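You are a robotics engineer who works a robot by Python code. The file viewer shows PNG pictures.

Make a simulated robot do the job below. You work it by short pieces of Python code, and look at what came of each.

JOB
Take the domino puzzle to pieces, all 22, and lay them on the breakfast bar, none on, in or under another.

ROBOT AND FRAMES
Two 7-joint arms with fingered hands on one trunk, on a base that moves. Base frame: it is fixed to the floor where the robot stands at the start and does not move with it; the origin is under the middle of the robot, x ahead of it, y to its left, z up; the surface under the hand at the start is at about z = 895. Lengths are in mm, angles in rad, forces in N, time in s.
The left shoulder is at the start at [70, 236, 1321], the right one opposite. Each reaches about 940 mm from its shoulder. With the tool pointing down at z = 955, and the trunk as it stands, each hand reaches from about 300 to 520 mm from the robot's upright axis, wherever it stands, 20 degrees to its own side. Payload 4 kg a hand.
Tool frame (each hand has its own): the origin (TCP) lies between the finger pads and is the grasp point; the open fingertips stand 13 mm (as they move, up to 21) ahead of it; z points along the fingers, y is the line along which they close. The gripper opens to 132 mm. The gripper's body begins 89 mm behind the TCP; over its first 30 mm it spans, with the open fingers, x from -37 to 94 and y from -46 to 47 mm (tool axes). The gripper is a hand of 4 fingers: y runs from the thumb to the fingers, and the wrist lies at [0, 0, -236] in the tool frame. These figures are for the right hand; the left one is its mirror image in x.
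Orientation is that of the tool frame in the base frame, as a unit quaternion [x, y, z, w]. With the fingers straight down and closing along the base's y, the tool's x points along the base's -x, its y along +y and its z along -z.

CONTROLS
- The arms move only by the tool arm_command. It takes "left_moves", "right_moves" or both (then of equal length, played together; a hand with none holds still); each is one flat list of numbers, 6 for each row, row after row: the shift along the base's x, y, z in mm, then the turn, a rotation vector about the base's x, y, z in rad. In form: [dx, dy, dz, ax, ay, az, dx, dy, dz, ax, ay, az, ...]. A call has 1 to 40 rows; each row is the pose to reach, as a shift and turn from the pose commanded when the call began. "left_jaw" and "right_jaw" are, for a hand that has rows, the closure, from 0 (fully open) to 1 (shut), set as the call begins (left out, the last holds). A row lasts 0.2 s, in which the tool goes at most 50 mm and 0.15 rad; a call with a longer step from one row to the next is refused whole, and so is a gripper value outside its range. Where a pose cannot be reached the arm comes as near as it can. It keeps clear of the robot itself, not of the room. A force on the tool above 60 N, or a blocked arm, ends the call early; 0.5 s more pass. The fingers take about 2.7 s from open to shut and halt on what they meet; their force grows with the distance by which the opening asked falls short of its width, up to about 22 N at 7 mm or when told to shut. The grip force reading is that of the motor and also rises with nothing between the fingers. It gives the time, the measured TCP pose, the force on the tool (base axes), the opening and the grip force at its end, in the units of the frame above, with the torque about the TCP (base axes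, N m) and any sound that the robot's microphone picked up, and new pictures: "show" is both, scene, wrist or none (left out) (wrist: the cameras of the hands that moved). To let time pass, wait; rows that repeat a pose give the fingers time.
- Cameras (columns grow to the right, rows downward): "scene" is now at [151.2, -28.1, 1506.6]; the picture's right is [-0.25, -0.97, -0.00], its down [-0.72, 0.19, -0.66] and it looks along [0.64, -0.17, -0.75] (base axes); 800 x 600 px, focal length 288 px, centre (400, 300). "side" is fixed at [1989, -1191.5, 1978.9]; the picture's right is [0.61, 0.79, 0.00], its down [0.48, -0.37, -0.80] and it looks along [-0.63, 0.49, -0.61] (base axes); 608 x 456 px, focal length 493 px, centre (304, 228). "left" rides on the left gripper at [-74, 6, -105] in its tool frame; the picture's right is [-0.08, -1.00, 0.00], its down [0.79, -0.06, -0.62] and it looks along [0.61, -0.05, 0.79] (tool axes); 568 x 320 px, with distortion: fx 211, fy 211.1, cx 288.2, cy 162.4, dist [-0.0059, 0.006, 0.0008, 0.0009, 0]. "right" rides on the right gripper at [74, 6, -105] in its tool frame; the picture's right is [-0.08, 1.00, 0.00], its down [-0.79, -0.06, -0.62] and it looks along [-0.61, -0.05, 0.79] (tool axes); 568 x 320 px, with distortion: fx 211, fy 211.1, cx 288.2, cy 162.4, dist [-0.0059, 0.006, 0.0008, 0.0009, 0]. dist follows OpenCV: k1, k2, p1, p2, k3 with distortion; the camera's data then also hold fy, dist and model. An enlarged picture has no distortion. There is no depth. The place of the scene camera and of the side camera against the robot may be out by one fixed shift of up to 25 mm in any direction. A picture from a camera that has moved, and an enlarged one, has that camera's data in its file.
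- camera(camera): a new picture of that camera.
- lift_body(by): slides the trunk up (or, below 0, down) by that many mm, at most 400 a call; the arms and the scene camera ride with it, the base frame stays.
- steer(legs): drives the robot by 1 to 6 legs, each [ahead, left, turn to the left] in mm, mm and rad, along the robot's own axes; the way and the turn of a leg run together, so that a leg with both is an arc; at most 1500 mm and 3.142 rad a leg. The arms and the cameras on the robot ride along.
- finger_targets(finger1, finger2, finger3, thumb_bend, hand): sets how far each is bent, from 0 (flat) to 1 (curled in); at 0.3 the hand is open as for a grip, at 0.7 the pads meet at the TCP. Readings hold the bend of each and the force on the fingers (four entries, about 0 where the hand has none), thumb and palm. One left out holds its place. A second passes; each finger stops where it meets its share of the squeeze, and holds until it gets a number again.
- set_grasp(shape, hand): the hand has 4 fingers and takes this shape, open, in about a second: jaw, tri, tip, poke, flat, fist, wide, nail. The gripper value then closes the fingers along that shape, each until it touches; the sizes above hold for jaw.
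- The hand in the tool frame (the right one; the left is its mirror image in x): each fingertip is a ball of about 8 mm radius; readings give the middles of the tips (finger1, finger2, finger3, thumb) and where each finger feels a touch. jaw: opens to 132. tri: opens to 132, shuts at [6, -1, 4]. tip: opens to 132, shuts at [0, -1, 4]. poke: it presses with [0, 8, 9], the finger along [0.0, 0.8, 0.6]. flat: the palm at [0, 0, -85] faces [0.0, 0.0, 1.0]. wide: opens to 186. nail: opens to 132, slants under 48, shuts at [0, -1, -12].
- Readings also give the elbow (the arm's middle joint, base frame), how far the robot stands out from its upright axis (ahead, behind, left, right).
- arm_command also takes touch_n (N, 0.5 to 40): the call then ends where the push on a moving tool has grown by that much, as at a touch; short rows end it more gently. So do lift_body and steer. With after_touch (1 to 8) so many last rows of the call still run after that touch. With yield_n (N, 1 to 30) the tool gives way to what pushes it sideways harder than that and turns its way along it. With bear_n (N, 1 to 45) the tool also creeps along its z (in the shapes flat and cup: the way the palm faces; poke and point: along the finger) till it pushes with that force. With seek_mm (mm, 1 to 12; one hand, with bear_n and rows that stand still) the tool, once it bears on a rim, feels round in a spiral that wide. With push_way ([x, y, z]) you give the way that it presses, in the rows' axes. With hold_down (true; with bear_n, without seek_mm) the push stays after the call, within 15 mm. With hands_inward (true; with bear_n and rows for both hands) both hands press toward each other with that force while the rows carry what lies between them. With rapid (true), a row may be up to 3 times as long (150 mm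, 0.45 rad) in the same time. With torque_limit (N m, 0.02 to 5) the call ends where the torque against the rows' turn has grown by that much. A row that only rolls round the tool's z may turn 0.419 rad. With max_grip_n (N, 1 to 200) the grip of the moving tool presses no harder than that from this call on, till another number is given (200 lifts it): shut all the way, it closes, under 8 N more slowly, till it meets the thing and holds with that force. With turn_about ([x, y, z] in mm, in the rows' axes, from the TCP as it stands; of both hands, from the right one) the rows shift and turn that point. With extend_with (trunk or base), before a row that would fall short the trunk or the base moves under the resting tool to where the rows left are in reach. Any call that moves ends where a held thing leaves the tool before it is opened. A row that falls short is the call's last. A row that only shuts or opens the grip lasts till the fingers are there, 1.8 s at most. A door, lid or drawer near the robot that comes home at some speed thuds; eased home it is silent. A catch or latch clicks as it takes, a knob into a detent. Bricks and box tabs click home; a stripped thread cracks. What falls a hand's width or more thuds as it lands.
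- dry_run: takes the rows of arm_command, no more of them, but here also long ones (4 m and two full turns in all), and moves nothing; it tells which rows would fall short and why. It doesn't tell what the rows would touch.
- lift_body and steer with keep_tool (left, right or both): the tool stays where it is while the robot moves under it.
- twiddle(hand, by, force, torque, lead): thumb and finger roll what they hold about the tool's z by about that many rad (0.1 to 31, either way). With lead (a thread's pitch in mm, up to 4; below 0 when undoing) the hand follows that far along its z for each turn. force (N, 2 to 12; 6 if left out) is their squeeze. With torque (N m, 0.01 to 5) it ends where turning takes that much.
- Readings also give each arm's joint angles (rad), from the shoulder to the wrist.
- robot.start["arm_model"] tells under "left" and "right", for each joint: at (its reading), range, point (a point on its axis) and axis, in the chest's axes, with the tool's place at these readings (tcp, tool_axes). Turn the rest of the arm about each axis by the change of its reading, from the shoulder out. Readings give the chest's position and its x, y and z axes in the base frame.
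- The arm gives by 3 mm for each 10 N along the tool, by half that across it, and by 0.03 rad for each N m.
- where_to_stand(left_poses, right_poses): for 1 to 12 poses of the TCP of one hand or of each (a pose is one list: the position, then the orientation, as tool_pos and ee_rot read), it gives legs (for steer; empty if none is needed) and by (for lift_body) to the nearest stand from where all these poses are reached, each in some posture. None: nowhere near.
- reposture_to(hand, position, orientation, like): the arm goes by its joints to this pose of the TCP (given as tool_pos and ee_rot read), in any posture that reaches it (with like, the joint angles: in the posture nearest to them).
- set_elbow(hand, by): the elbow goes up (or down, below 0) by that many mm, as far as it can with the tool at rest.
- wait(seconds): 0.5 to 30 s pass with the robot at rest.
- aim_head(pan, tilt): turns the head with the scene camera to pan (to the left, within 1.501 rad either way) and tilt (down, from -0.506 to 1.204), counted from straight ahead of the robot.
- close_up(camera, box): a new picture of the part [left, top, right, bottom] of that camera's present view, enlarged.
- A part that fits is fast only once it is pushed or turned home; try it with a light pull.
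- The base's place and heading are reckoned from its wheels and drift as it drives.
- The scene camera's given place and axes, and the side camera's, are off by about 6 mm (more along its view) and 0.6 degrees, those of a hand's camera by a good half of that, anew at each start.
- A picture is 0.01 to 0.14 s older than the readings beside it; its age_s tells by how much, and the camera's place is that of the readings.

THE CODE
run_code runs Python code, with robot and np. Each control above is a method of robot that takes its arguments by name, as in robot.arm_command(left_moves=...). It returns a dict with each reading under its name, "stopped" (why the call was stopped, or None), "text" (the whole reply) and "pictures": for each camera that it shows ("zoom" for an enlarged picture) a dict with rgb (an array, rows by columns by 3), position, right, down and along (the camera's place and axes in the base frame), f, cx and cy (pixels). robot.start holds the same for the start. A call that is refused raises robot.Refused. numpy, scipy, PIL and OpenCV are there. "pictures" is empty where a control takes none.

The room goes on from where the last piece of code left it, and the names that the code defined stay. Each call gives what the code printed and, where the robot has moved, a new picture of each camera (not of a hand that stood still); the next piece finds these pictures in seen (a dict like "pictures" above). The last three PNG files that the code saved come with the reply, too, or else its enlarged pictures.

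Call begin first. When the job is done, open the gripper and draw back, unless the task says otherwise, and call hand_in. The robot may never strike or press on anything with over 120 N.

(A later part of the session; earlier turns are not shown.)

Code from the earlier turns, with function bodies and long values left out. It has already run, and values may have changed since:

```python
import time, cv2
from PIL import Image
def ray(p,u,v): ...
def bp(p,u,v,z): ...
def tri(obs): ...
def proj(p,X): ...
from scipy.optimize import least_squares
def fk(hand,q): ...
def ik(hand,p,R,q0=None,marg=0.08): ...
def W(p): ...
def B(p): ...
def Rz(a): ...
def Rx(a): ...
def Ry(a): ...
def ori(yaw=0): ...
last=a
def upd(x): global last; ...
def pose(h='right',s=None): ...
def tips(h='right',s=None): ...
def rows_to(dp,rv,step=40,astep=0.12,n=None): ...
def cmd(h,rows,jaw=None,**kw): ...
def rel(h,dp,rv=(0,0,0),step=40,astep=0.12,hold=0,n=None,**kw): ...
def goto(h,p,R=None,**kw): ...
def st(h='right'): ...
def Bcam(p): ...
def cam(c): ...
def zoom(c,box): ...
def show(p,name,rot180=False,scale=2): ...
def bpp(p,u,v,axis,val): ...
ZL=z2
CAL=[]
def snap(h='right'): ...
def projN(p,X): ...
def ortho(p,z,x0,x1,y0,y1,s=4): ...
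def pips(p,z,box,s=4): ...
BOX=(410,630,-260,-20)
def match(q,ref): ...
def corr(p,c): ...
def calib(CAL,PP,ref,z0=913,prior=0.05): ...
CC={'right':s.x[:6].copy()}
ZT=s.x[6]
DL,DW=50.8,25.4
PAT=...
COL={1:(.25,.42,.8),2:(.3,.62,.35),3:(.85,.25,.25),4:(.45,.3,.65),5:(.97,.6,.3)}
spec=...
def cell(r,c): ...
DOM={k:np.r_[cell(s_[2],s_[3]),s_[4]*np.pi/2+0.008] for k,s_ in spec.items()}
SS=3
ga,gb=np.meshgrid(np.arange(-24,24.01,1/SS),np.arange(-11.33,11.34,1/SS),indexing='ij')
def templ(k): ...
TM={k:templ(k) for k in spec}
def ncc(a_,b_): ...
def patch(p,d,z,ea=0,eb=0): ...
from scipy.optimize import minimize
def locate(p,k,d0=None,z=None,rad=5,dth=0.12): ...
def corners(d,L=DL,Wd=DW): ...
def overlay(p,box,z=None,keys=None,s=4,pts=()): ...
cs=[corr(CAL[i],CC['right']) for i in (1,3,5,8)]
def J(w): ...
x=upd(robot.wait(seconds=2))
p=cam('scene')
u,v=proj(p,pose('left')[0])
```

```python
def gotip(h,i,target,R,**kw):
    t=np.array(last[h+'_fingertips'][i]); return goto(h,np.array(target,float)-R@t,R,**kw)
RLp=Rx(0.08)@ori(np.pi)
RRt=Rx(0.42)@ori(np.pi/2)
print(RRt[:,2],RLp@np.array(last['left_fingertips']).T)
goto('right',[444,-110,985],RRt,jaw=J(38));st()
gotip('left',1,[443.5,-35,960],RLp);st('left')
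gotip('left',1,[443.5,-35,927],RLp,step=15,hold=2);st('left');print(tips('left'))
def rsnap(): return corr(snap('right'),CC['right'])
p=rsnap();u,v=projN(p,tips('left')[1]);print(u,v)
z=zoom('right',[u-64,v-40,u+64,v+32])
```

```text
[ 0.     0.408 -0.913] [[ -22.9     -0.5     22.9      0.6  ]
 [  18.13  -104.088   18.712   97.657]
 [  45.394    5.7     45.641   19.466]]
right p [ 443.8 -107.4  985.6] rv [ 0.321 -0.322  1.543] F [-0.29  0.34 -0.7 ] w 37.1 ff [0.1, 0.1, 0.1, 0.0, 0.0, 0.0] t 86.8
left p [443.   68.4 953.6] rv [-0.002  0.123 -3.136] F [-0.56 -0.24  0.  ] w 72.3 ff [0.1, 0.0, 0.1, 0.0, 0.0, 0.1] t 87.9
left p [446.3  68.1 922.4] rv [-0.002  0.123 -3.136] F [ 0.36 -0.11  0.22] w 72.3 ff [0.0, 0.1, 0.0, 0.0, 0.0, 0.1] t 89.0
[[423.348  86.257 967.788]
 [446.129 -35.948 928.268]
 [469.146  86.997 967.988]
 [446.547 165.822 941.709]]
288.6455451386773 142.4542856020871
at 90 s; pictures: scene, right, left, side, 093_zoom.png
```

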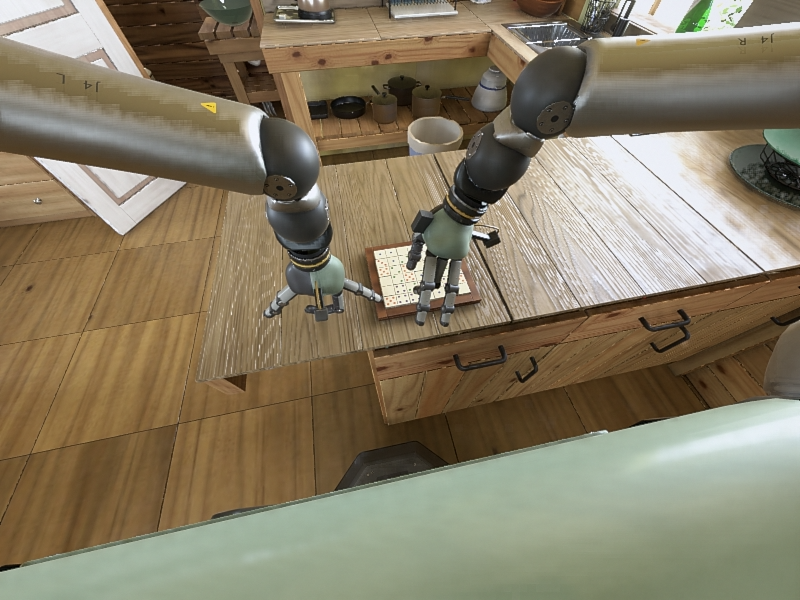

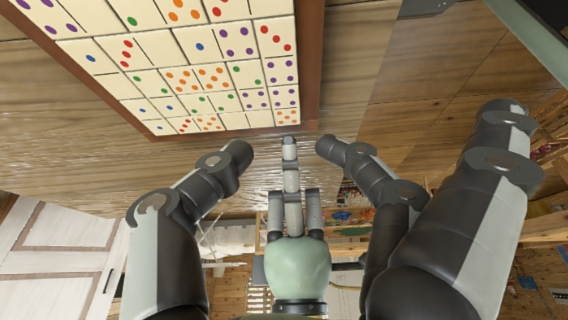

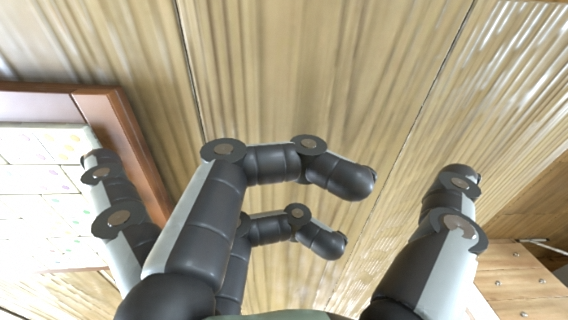

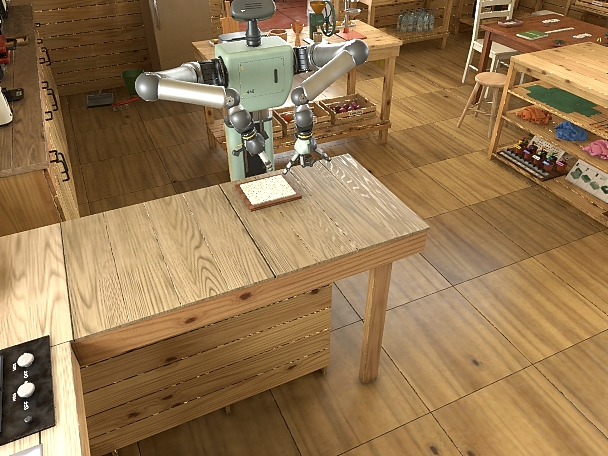

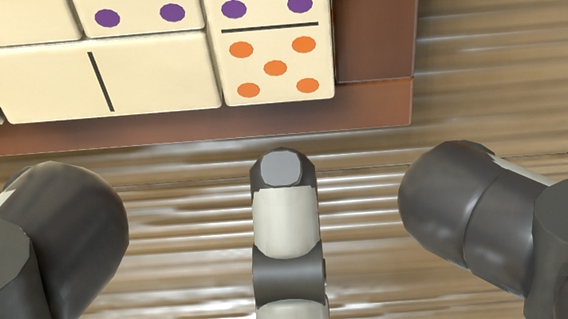

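```python
def sz(X,w=66,c='scene'):
    p=cam(c);u,v=proj(p,X);h=w*p['rgb'].shape[0]/p['rgb'].shape[1]
    return zoom(c,[u-w,v-h,u+w,v+h])
rel('left',[-1,1,-16],step=1.2,touch_n=1.5);st('left');print(tips('left')[1])
rel('left',[0,0,0],hold=4);st('left');print(tips('left')[1])
z1=sz([445,-50,915],50);z2=sz([444,-50,915],48,'right')
```

```text
STOP: stopped in row 13 (left hand): the force on the tool changed by as much as was asked; the commanded pose now lies on the row's line, as far along as the tool got
left p [445.9  68.5 910.2] rv [-0.001  0.114 -3.138] F [-0.68 -0.16  0.9 ] w 72.3 ff [0.1, 1.2, 0.1, 0.0, 0.0, 0.0] t 92.6
[445.508 -35.494 916.688]
left p [444.2  69.5 911.2] rv [ 0.002  0.114 -3.138] F [-0.12  0.01  2.01] w 72.3 ff [0.0, 1.8, 0.0, 0.0, 0.0, 0.0] t 93.7
[443.929 -36.078 916.55 ]
at 94 s; pictures: scene, left, side, 098_zoom.png, 100_zoom.png
```

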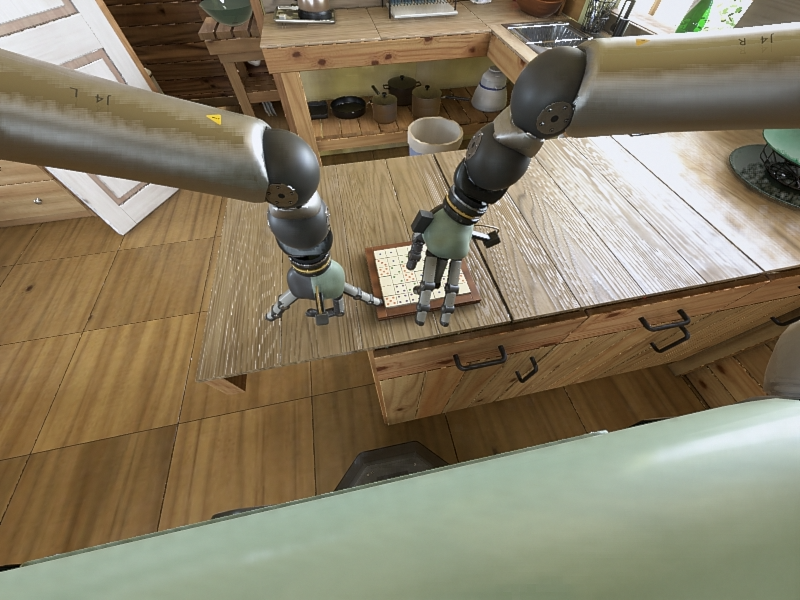

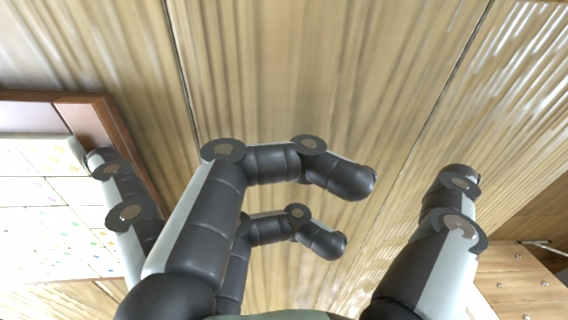

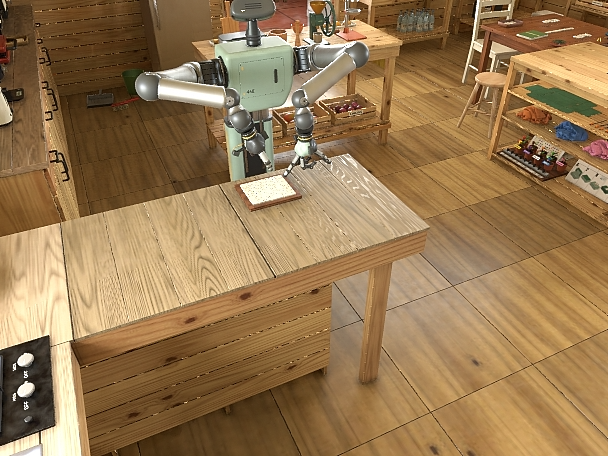

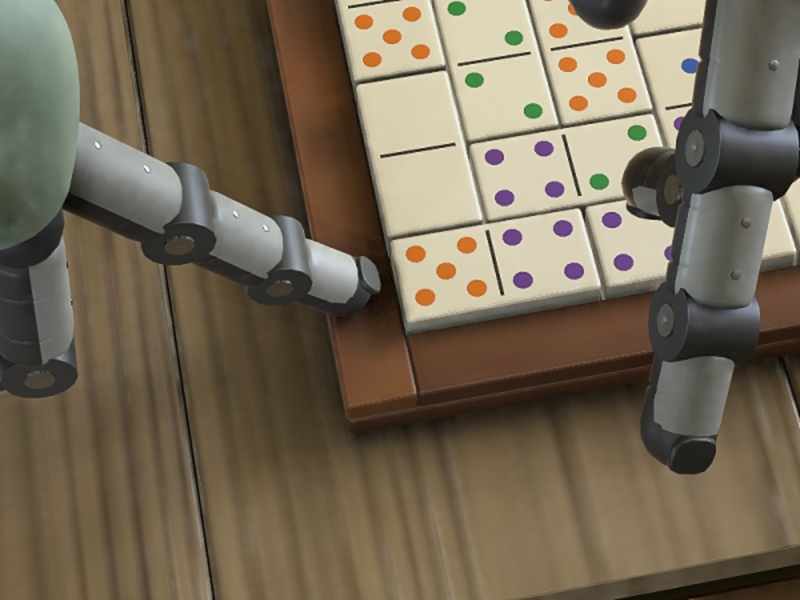

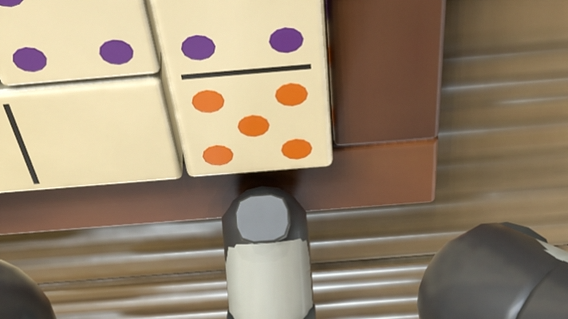

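```python
rel('left',[0,0,1.4],hold=2);st('left');print(tips('left')[1])
for i in range(6):
    rel('left',[0,-2,0],n=2,hold=2);st('left');print(tips('left')[1])
    if last['left_finger forces'][1]>1.5: break
z1=sz([445,-50,915],50);z2=sz([444,-50,915],48,'right')
```

```text
left p [445.4  71.1 911.7] rv [-0.002  0.126 -3.138] F [-0.34 -0.09 -0.2 ] w 72.3 ff [0.0, 0.4, 0.1, 0.1, 0.0, 0.0] t 94.6
[445.091 -35.506 917.452]
left p [445.4  67.5 911.7] rv [-0.002 -0.117  3.139] F [-0.14  0.55  2.47] w 72.3 ff [0.0, 0.9, 0.1, 0.1, 0.0, 0.0] t 95.9
[445.588 -37.491 917.178]
left p [444.9  66.4 912.5] rv [ 0.001  0.123 -3.138] F [-0.13 -0.01 -0.01] w 72.3 ff [0.0, 0.7, 0.0, 0.0, 0.0, 0.1] t 97.2
[445.376 -38.646 917.568]
left p [443.9  63.7 911.4] rv [ 0.004  0.127 -3.138] F [-0.21  0.33  1.22] w 72.3 ff [0.1, 0.1, 0.0, 0.1, 0.0, 0.0] t 98.5
[444.535 -42.34  917.152]
left p [445.8  62.7 912.2] rv [ 0.004  0.127 -3.138] F [-0.12  0.02  0.35] w 72.3 ff [0.1, 0.1, 0.0, 0.1, 0.0, 0.0] t 100.5
[446.416 -43.331 917.952]
left p [445.2  60.4 911.6] rv [ 0.002  0.12  -3.138] F [ 0.2  -0.26  0.91] w 72.3 ff [0.0, 1.2, 0.0, 0.0, 0.0, 0.0] t 101.6
[444.472 -44.401 916.492]
left p [446.   58.5 913.1] rv [ 0.003  0.111 -3.138] F [-0.44  1.08  2.33] w 72.3 ff [0.0, 3.6, 0.0, 0.0, 0.1, 0.1] t 102.9
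[445.72  -42.378 916.383]
at 103 s; pictures: scene, left, side, 110_zoom.png, 112_zoom.png
```

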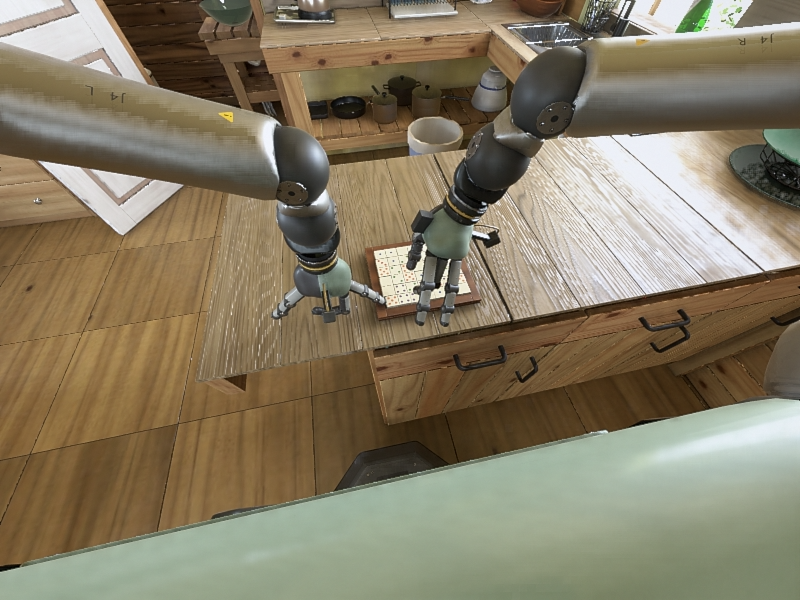

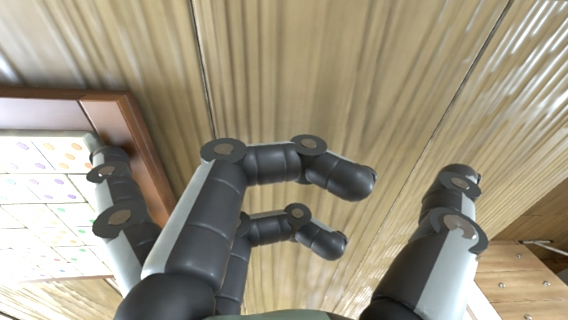

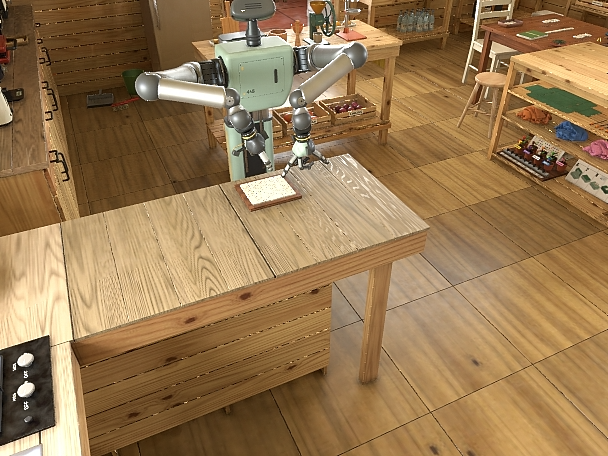

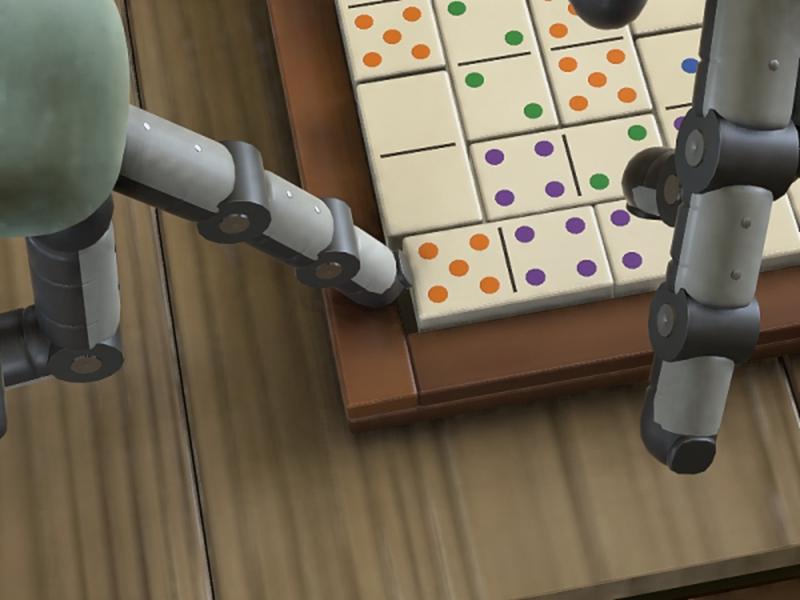

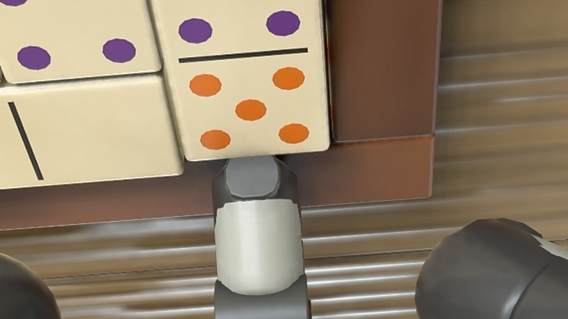

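```python
for dz,dy in [(3,0.5),(3,0.7),(3,0.7)]:
    rel('left',[0,-dy,dz],n=3,hold=3);st('left');print(tips('left')[1])
z1=sz([445,-50,915],50);z2=sz([444,-50,915],48,'right')
```

```text
left p [445.8  58.4 915.2] rv [ 0.001  0.127 -3.138] F [0.04 1.67 0.51] w 72.3 ff [0.0, 2.1, 0.0, 0.0, 0.0, 0.0] t 104.2
[446.135 -44.814 918.195]
left p [445.   57.8 917.5] rv [ 0.001  0.127 -3.138] F [ 0.35  2.38 -0.12] w 72.3 ff [0.1, 2.3, 0.1, 0.0, 0.0, 0.0] t 105.5
[445.35  -43.402 920.457]
left p [444.   57.  920.6] rv [ 0.001  0.126 -3.136] F [0.14 3.22 0.35] w 72.3 ff [0.0, 3.3, 0.1, 0.1, 0.1, 0.0] t 106.8
[444.523 -44.166 923.564]
at 107 s; pictures: scene, left, side, 118_zoom.png, 120_zoom.png
```

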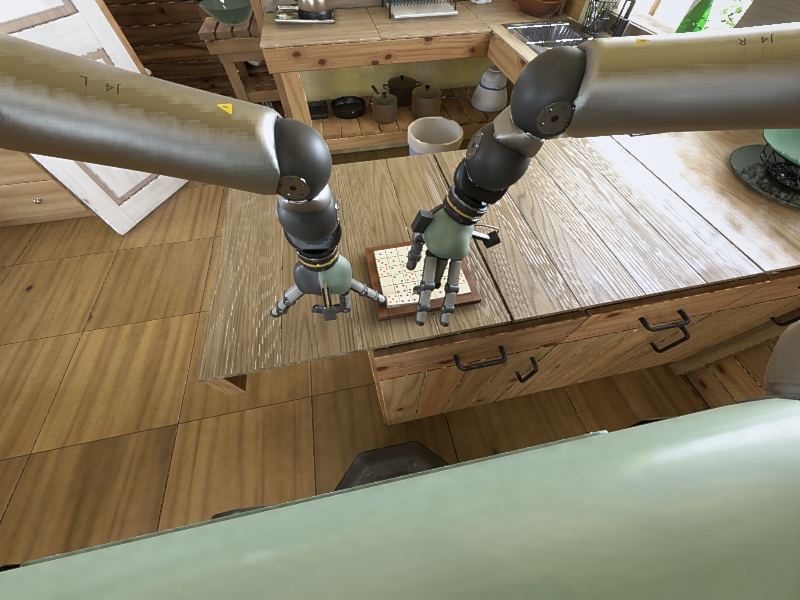

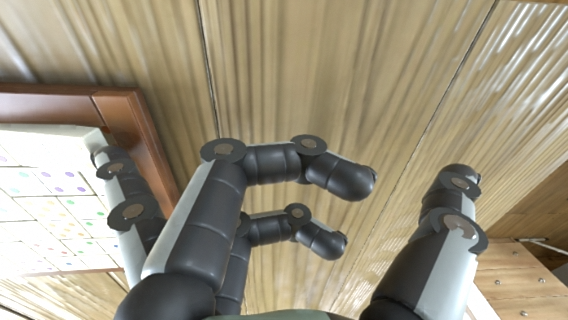

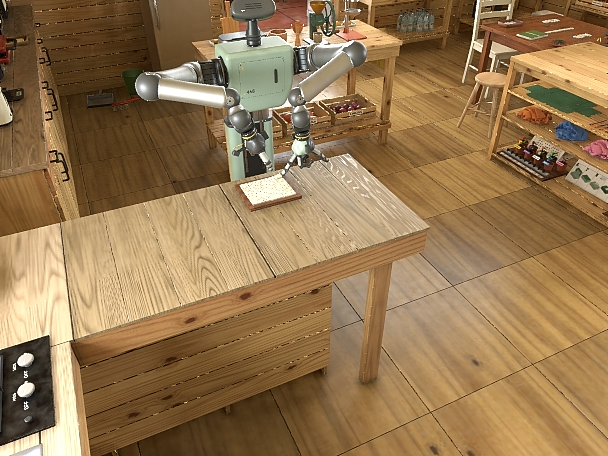

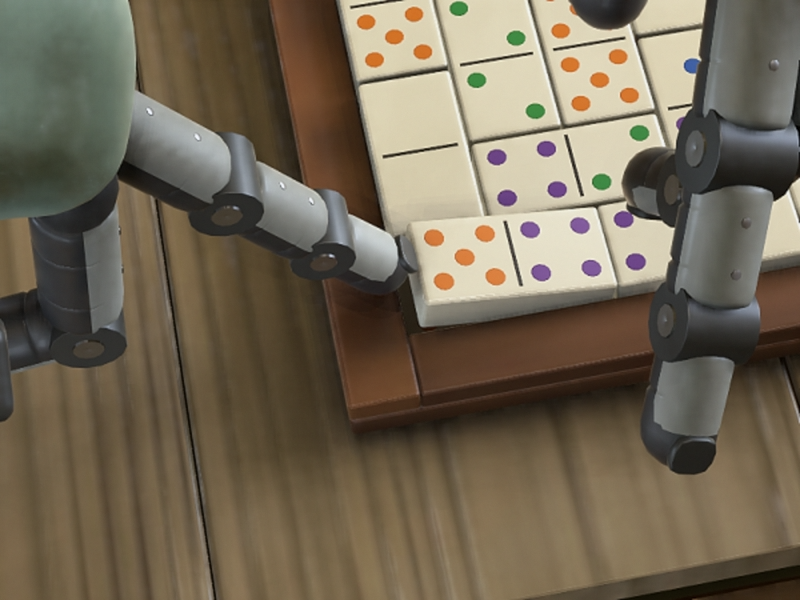

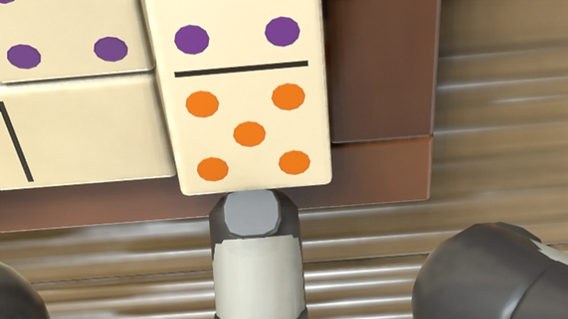

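```python
for dz,dy in [(4,0.6),(4,1.1),(3.5,1.3),(3,1.4)]:
    rel('left',[0,-dy,dz],n=3,hold=2);st('left');print(tips('left')[1])
z1=sz([445,-50,915],50);z2=sz([444,-60,925],60,'right')
```

```text
left p [444.5  57.7 922.7] rv [ 0.002  0.12  -3.136] F [-0.02  1.98  0.37] w 72.3 ff [0.1, 2.2, 0.1, 0.0, 0.1, 0.1] t 107.9
[444.667 -44.743 925.16 ]
left p [444.6  54.7 929.6] rv [ 0.002  0.12  -3.136] F [0.24 2.14 0.98] w 72.3 ff [0.0, 2.5, 0.0, 0.0, 0.1, 0.1] t 109.0
[444.779 -47.801 932.06 ]
left p [445.6  53.6 933.6] rv [ 0.002  0.117 -3.136] F [0.16 2.57 1.4 ] w 72.3 ff [0.1, 3.7, 0.1, 0.0, 0.0, 0.0] t 110.5
[445.866 -52.838 940.682]
left p [445.6  52.1 935.1] rv [ 0.002  0.114 -3.136] F [-0.18  1.8   1.7 ] w 72.3 ff [0.0, 2.8, 0.0, 0.1, 0.0, 0.0] t 112.0
[446.103 -56.767 944.92 ]
at 112 s; pictures: scene, left, side, 127_zoom.png, 129_zoom.png
```

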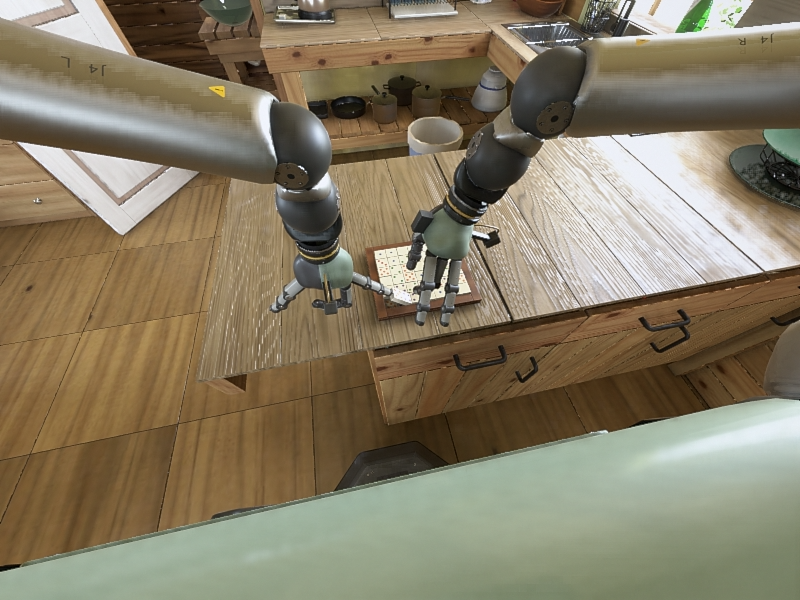

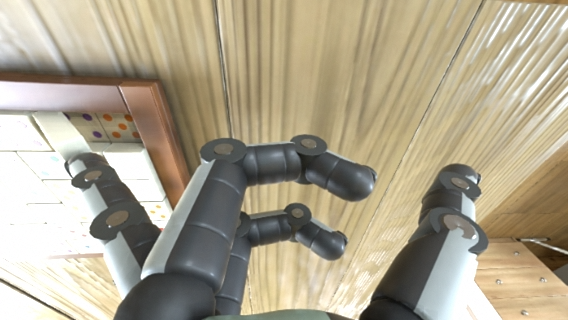

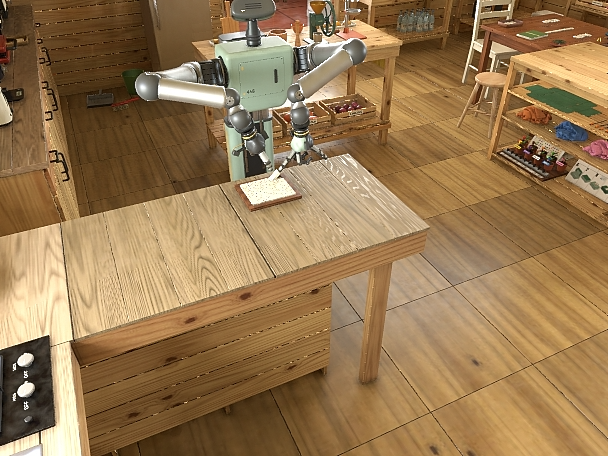

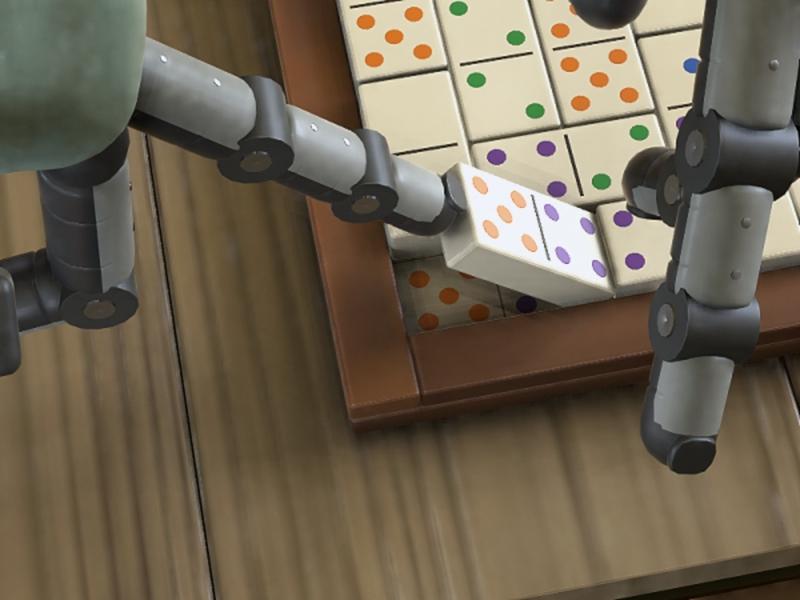

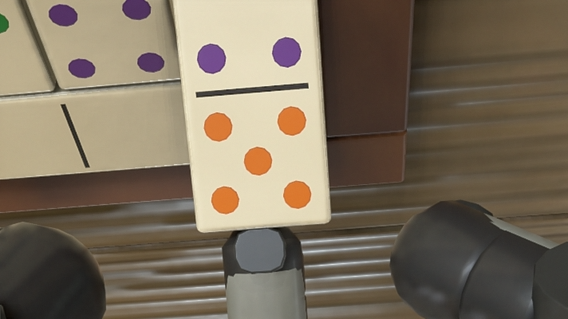

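```python
def withpose(p,h='right'):
    p=dict(p);p['P'],p['R']=pose(h);return corr(p,CC[h])
zz=withpose(z2)
loc=np.array([[-5.95,6.75],[-5.95,-6.75],[5.95,6.75],[5.95,-6.75],[12.7,0],[19.45,6.75],[19.45,-6.75]]) # (along +y, along +x)
uv=np.array([(211,58),(286,52),(218,127),(291,121),(258,161),(225,200),(297,194)],float)
def f(x):
    R=Rz(x[4])@Rx(x[3]);X=np.c_[loc[:,1],loc[:,0],np.zeros(7)]@R.T+x[:3]
    return (projN(zz,X)-uv).ravel()
s=least_squares(f,[444,-80,930,0.6,0]);print(s.x,np.abs(s.fun).max())
R=Rz(s.x[4])@Rx(s.x[3])
print('far top edge',s.x[:3]+R@[0,-25.4,0],'near top edge',s.x[:3]+R@[0,25.4,0])
for a_ in (0,5,10): print(a_,s.x[:3]+R@[0,a_,-5.5])
Tpose=s.x
```

```text
[445.376 -85.939 929.509   0.762   0.013] 0.8822700096645235
far top edge [ 445.611 -104.308  911.968] near top edge [445.141 -67.571 947.051]
0 [445.327 -82.141 925.532]
5 [445.281 -78.525 928.985]
10 [445.235 -74.909 932.438]
at 112 s; pictures: none, as the robot has not moved
```

```python
RRt=Rx(0.52)@ori(np.pi/2)
G=np.array([445.2,-75.5,930.5])
goto('right',G-RRt[:,2]*(4+28),RRt,step=12,hold=2);st();st('left')
p=rsnap();print(pose()[0],G-RRt[:,2]*(4+28))
goto('right',G-RRt[:,2]*4,RRt,step=4,hold=2,touch_n=3);st();st('left');print(tips()[[1,3]])
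z1=sz([445,-60,915],50);z2=sz([444,-70,930],80,'right')
```

```text
right p [447.9 -89.9 958.3] rv [ 0.404 -0.406  1.532] F [ 0.2  -0.07  0.07] w 37.1 ff [0.0, 0.0, 0.1, 0.0, 0.0, 0.0] t 114.2
left p [445.2  51.2 934.2] rv [ 0.001  0.13  -3.138] F [-0.07  1.51  1.41] w 72.3 ff [0.0, 0.1, 0.0, 0.1, 0.0, 0.0] t 114.2
[447.903 -89.689 958.3  ] [445.2  -91.4  958.27]
right p [444.4 -76.6 932.8] rv [ 0.404 -0.406  1.532] F [ 0.08  0.09 -0.02] w 37.1 ff [0.0, 0.0, 0.1, 0.1, 0.1, 0.0] t 116.9
left p [445.3  51.6 934.3] rv [ 0.001  0.13  -3.138] F [0.22 0.02 0.07] w 72.3 ff [0.0, 0.0, 0.0, 0.1, 0.0, 0.1] t 116.9
[[417.19  -74.381 927.609]
 [472.588 -74.832 929.387]]
at 117 s; pictures: scene, right, side, 136_zoom.png, 138_zoom.png
```

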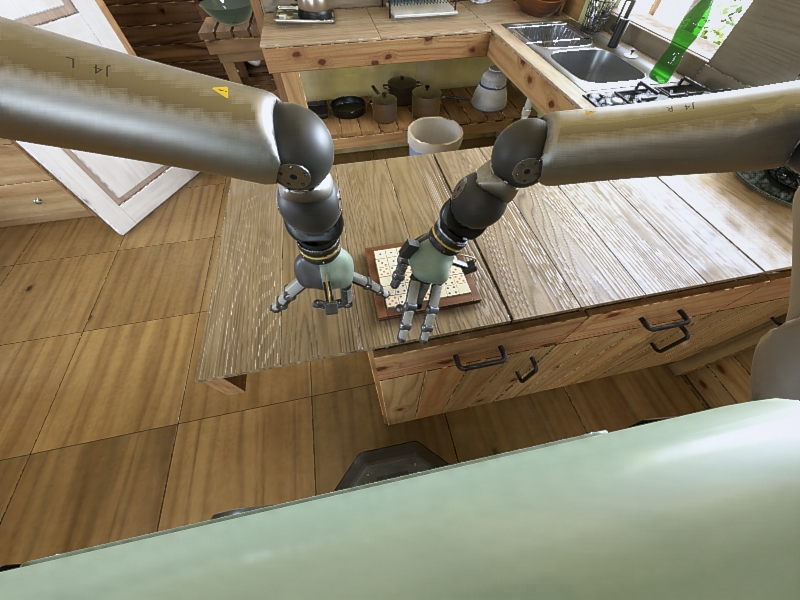

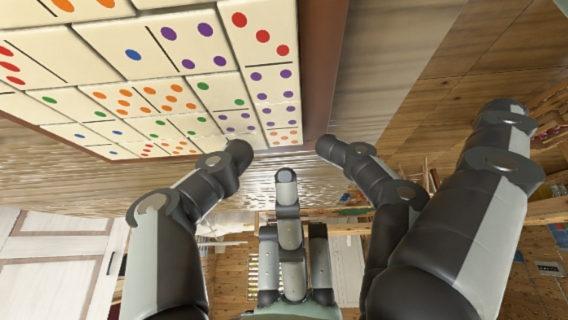

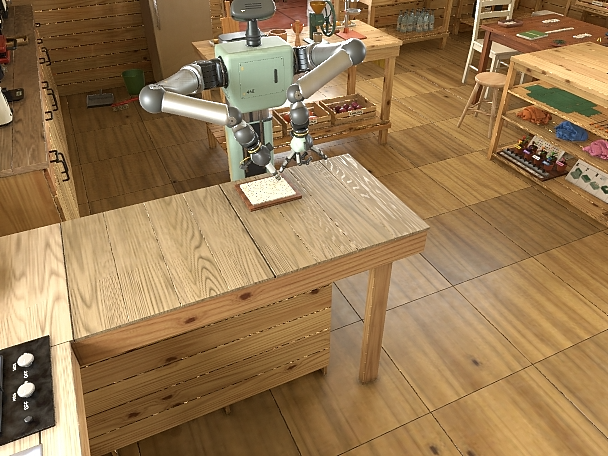

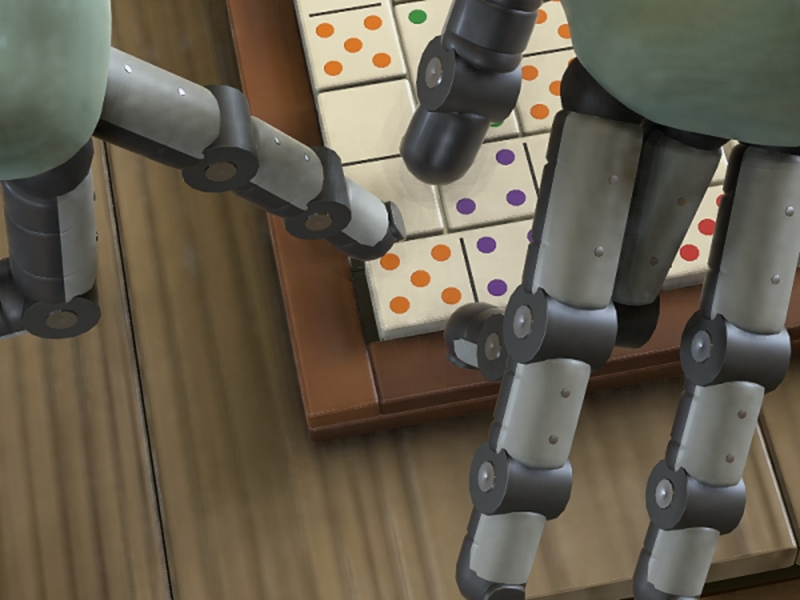

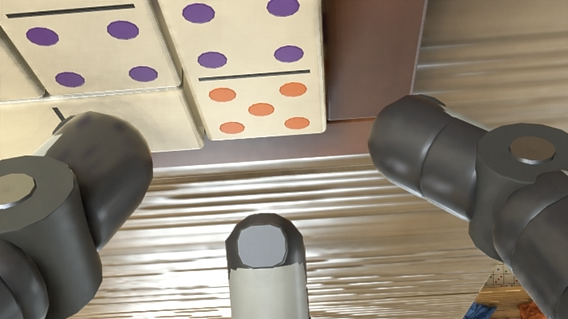

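```python
print(last['left_fingertips'],last['left_bend'],tips('left')[1])
gotip('left',1,[445,-35,935],RLp,step=10,hold=1)
rel('right',[0,-14,25],step=15,hold=1)
p=rsnap()
for k in 'TUMP':
    d,sc=locate(p,k,rad=7);print(k,d,sc,d-DOM[k])
print(last['left_fingertips'],last['left_bend'],tips('left')[1])
Image.fromarray(overlay(p,(410,520,-160,-20),keys='TUMP',s=6)).save('o.png')
```

```text
[[-22.9, -21.7, -43.8], [0.2, 102.6, -12.9], [22.9, -22.3, -44.0], [0.6, -98.9, -11.6]] [1.0, 0.0, 1.0, 0.3] [445.601 -51.762 938.685]
T [444.416 -80.403   1.579] 0.9521535634994507 [ 0.751 -8.081 -0.   ]
U [ 445.174 -130.915    1.574] 0.9487778544425964 [ 1.063 -6.796 -0.005]
M [483.434 -64.452   0.004] 0.9338018298149109 [ 1.055 -5.128 -0.001]
P [ 470.829 -102.708    1.58 ] 0.9697280526161194 [ 1.039 -4.699  0.   ]
[[-22.9, -21.7, -43.8], [0.2, 102.6, -12.9], [22.9, -22.3, -44.0], [0.6, -98.9, -11.6]] [1.0, 0.0, 1.0, 0.3] [444.619 -35.136 935.885]
at 119 s; pictures: scene, right, left, side, o.png
```

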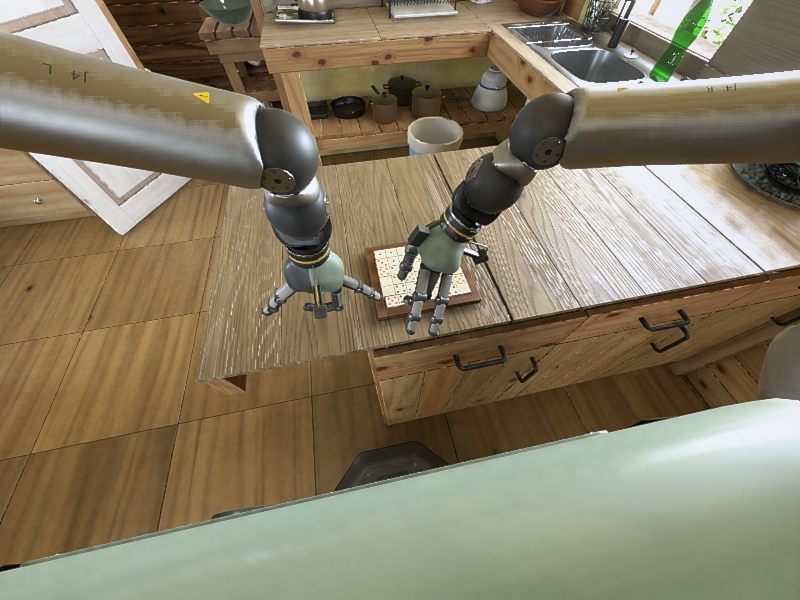

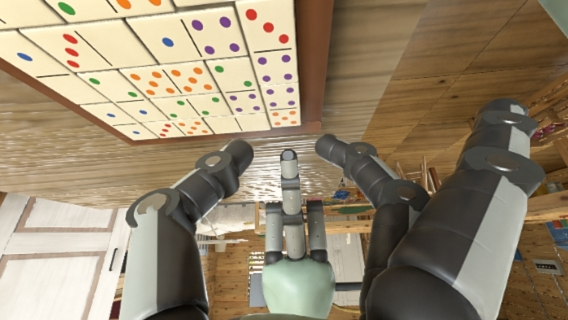

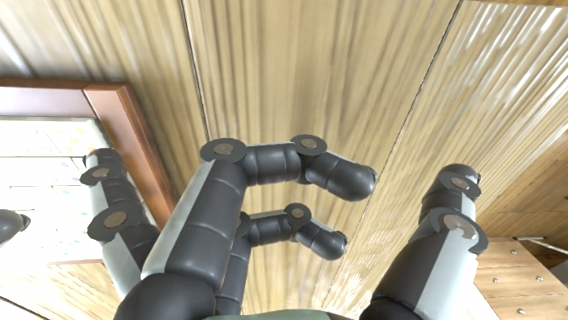

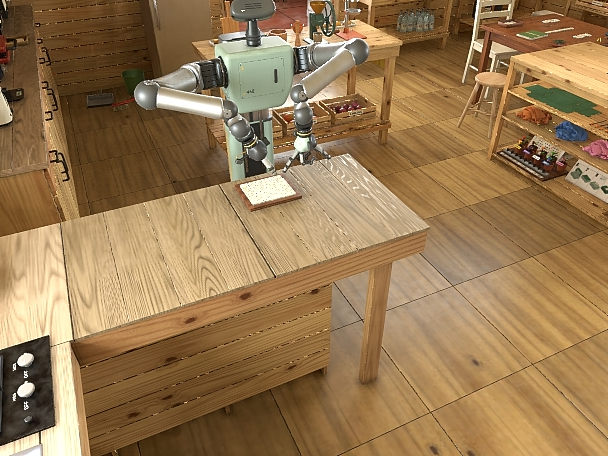

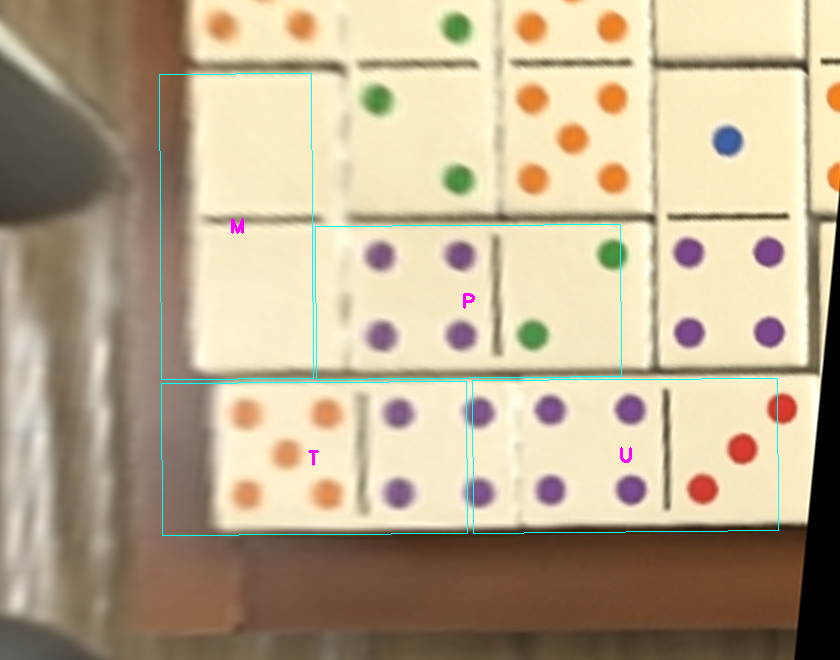

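```python
CC['right'][2]+=ZT-914.5; ZT=914.5
print([np.round(locate(corr(CAL[i],CC['right']),'P')[0]-DOM['P'],2) for i in range(9)])
gotip('left',1,[445,-36,924],RLp,step=6,hold=1)
rel('left',[0,0,-12],step=1.2,touch_n=1.5);st('left');print(tips('left')[1])
rel('left',[0,0,1.6],hold=1);st('left');print(tips('left')[1])
RRt=Rx(0.47)@ori(np.pi/2)
G=np.array([444.7,-65.5,928])
goto('right',G-RRt[:,2]*(4+12),RRt,step=10,hold=5,jaw=J(34));st()
goto('right',G-RRt[:,2]*4,RRt,step=3,hold=1,touch_n=2);st();print(tips()[[1,3]])
for i in range(8):
    y=tips('left')[1][1]
    rel('left',[0,-2.5 if y>-40 else -1.2,0],n=2,hold=1);st('left');print(tips('left')[1])
    if last['left_finger forces'][1]>1.5 and y<-40: break
z1=sz([445,-60,915],50);z2=sz([444,-60,920],80,'right')
```

```text
[array([ 0.23, -0.21, -0.  ]), array([ 0.75,  0.06, -0.  ]), array([0.68, 0.23, 0.  ]), array([-0.52,  0.26,  0.  ]), array([ 0.13,  1.27, -0.  ]), array([-0.58, -1.14,  0.  ]), array([ 0.15, -0.25,  0.  ]), array([1.59, 0.46, 0.  ]), array([-0.48,  0.82, -0.  ])]
STOP: stopped in row 8 (left hand): the force on the tool changed by as much as was asked; the commanded pose now lies on the row's line, as far along as the tool got
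left p [446.7  67.2 912.7] rv [ 0.001 -0.117  3.139] F [ 0.34 -0.12  1.9 ] w 72.3 ff [0.0, 1.9, 0.0, 0.1, 0.0, 0.1] t 122.3
[446.813 -37.    916.958]
left p [447.   67.6 913.2] rv [ 0.001  0.123 -3.138] F [ 0.36 -0.22  0.4 ] w 72.3 ff [0.0, 0.1, 0.0, 0.1, 0.0, 0.0] t 123.2
[447.05  -36.611 918.032]
right p [445.4 -72.5 941.2] rv [ 0.37  -0.369  1.535] F [ 0.12 -0.04  0.14] w 33.6 ff [0.0, 0.0, 0.0, 0.0, 0.0, 0.0] t 125.0
right p [444.2 -68.3 933. ] rv [ 0.372 -0.369  1.535] F [ 0.37  0.6  -0.9 ] w 33.6 ff [0.0, 0.1, 0.0, 0.0, 0.0, 0.0] t 126.2
[[418.727 -66.041 928.895]
 [469.828 -66.376 929.315]]
left p [446.6  65.4 913.2] rv [ 0.001  0.127 -3.138] F [-0.41  0.42 -0.1 ] w 72.3 ff [0.1, 0.0, 0.0, 0.0, 0.1, 0.1] t 126.9
[446.817 -39.353 918.773]
left p [446.1  62.4 912.8] rv [ 0.001  0.127 -3.138] F [0.61 0.45 0.7 ] w 72.3 ff [0.0, 0.0, 0.1, 0.0, 0.1, 0.0] t 127.6
[446.299 -42.355 918.373]
left p [444.5  61.7 913.6] rv [ 0.001  0.127 -3.138] F [0.69 0.57 0.3 ] w 72.3 ff [0.1, 0.0, 0.0, 0.0, 0.0, 0.0] t 128.4
[444.714 -43.041 919.173]
left p [446.2  61.1 914.3] rv [ 0.001  0.127 -3.138] F [ 0.2   0.87 -0.8 ] w 72.3 ff [0.0, 0.0, 0.0, 0.0, 0.0, 0.1] t 129.2
[446.405 -43.666 919.873]
left p [445.8  59.2 912.4] rv [ 0.001  0.127 -3.138] F [-0.41  0.42  0.1 ] w 72.3 ff [0.1, 0.0, 0.2, 0.0, 0.0, 0.0] t 129.9
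[446.045 -45.603 917.973]
left p [446.3  57.2 914.2] rv [ 0.001  0.123 -3.138] F [-0.13 -0.75  0.9 ] w 72.3 ff [0.0, 0.2, 0.0, 0.0, 0.1, 0.1] t 131.0
[446.53  -47.537 919.99 ]
left p [446.1  57.4 913. ] rv [ 0.001  0.123 -3.138] F [0.07 0.12 0.3 ] w 72.3 ff [0.0, 0.6, 0.1, 0.0, 0.0, 0.0] t 131.8
[445.986 -45.522 917.029]
left p [444.7  55.  914.2] rv [ 0.001  0.123 -3.138] F [ 0.31 -0.44  0.7 ] w 72.3 ff [0.1, 0.8, 0.1, 0.1, 0.1, 0.0] t 132.9
[444.008 -53.27  922.322]
at 133 s; pictures: scene, right, left, side, 159_zoom.png, 161_zoom.png
```

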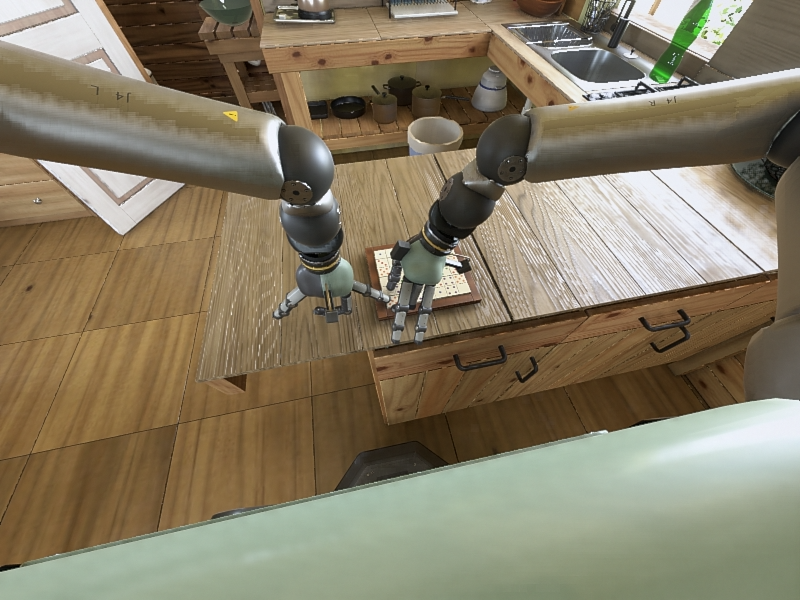

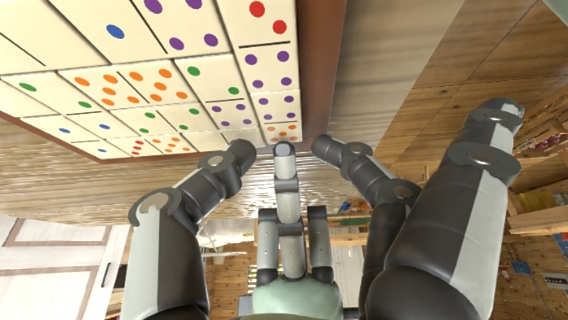

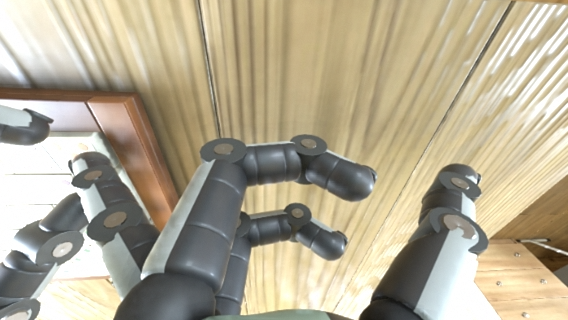

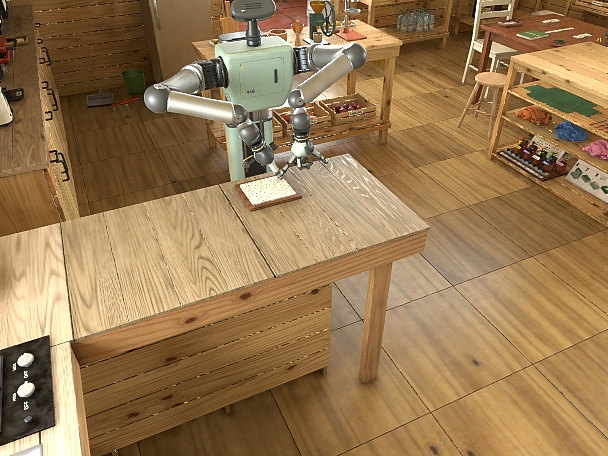

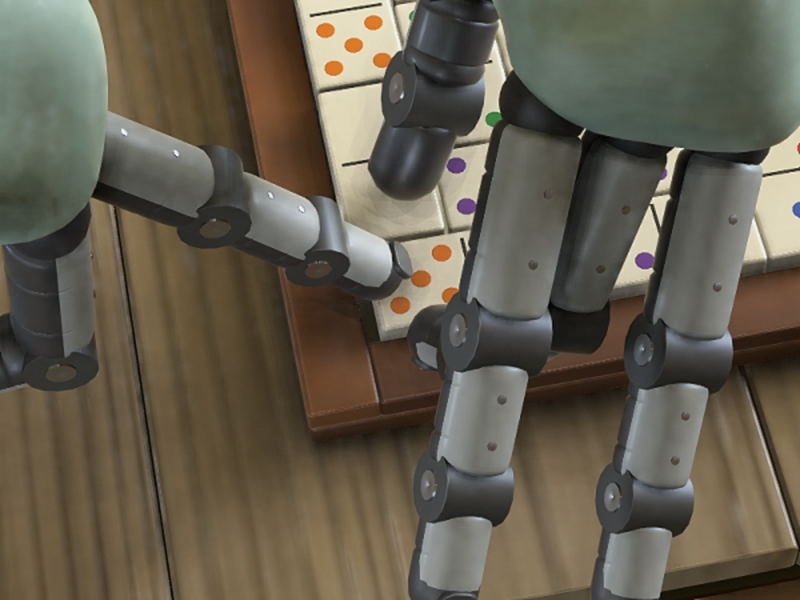

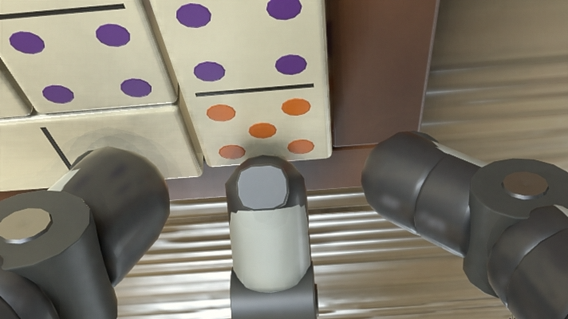

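```python
rel('left',[0,0,3],hold=0)
rel('left',[0,15,0],step=8,hold=1);st('left');print(tips('left')[1])
rel('left',[0,0,-10],step=1.0,touch_n=1.5);st('left');print(tips('left')[1])
rel('left',[0,0,0.6],hold=2);st('left');print(tips('left')[1])
for i in range(8):
    y=pose('left')[0][1]
    rel('left',[0,-2.5 if y>64 else -1.3,0],n=2,hold=2);st('left');print(tips('left')[1])
    if (last['left_finger forces'][1]>2.5 and y<63) or y<58.5: break
z1=sz([445,-60,915],50)
```

```text
left p [444.1  69.7 916.4] rv [-0.001  0.114 -3.136] F [-0.05 -0.22  0.2 ] w 72.3 ff [0.1, 0.0, 0.0, 0.0, 0.0, 0.0] t 134.6
[444.508 -35.483 921.803]
STOP: stopped in row 10 (left hand): the force on the tool changed by as much as was asked; the commanded pose now lies on the row's line, as far along as the tool got
left p [445.3  68.9 909.8] rv [ 0.004  0.102 -3.139] F [ 0.3  -1.68  3.5 ] w 72.3 ff [0.0, 3.8, 0.0, 0.1, 0.0, 0.0] t 137.2
[445.479 -34.753 915.307]
left p [445.3  71.3 910. ] rv [-0.003  0.107 -3.138] F [ 0.18 -0.49  2.91] w 72.3 ff [0.1, 2.8, 0.0, 0.0, 0.0, 0.1] t 138.1
[445.372 -32.519 916.939]
left p [443.5  68.2 908.6] rv [-0.     0.111 -3.138] F [0.15 0.47 2.4 ] w 72.3 ff [0.0, 1.1, 0.1, 0.1, 0.1, 0.0] t 139.3
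[443.729 -38.662 916.9  ]
left p [445.4  66.7 909.6] rv [ 0.001  0.101 -3.139] F [0.24 1.09 3.46] w 72.3 ff [0.0, 3.4, 0.1, 0.1, 0.0, 0.0] t 140.6
[446.117 -36.936 915.935]
left p [446.5  62.1 911.4] rv [ 0.003 -0.107  3.139] F [ 0.18 -0.61  1.29] w 72.3 ff [0.0, 3.1, 0.1, 0.0, 0.0, 0.0] t 141.9
[447.025 -41.532 917.348]
left p [445.3  60.3 908.6] rv [-0.001  0.114 -3.136] F [0.3 1.1 2.3] w 72.3 ff [0.1, 0.9, 0.1, 0.1, 0.0, 0.0] t 143.2
[445.428 -47.507 917.021]
left p [445.6  61.3 909.6] rv [ 0.    -0.111  3.139] F [-0.57  2.6   1.72] w 72.3 ff [0.0, 2.9, 0.0, 0.1, 0.1, 0.1] t 144.1
[446.374 -46.468 919.54 ]
at 144 s; pictures: scene, left, side, 173_zoom.png
```

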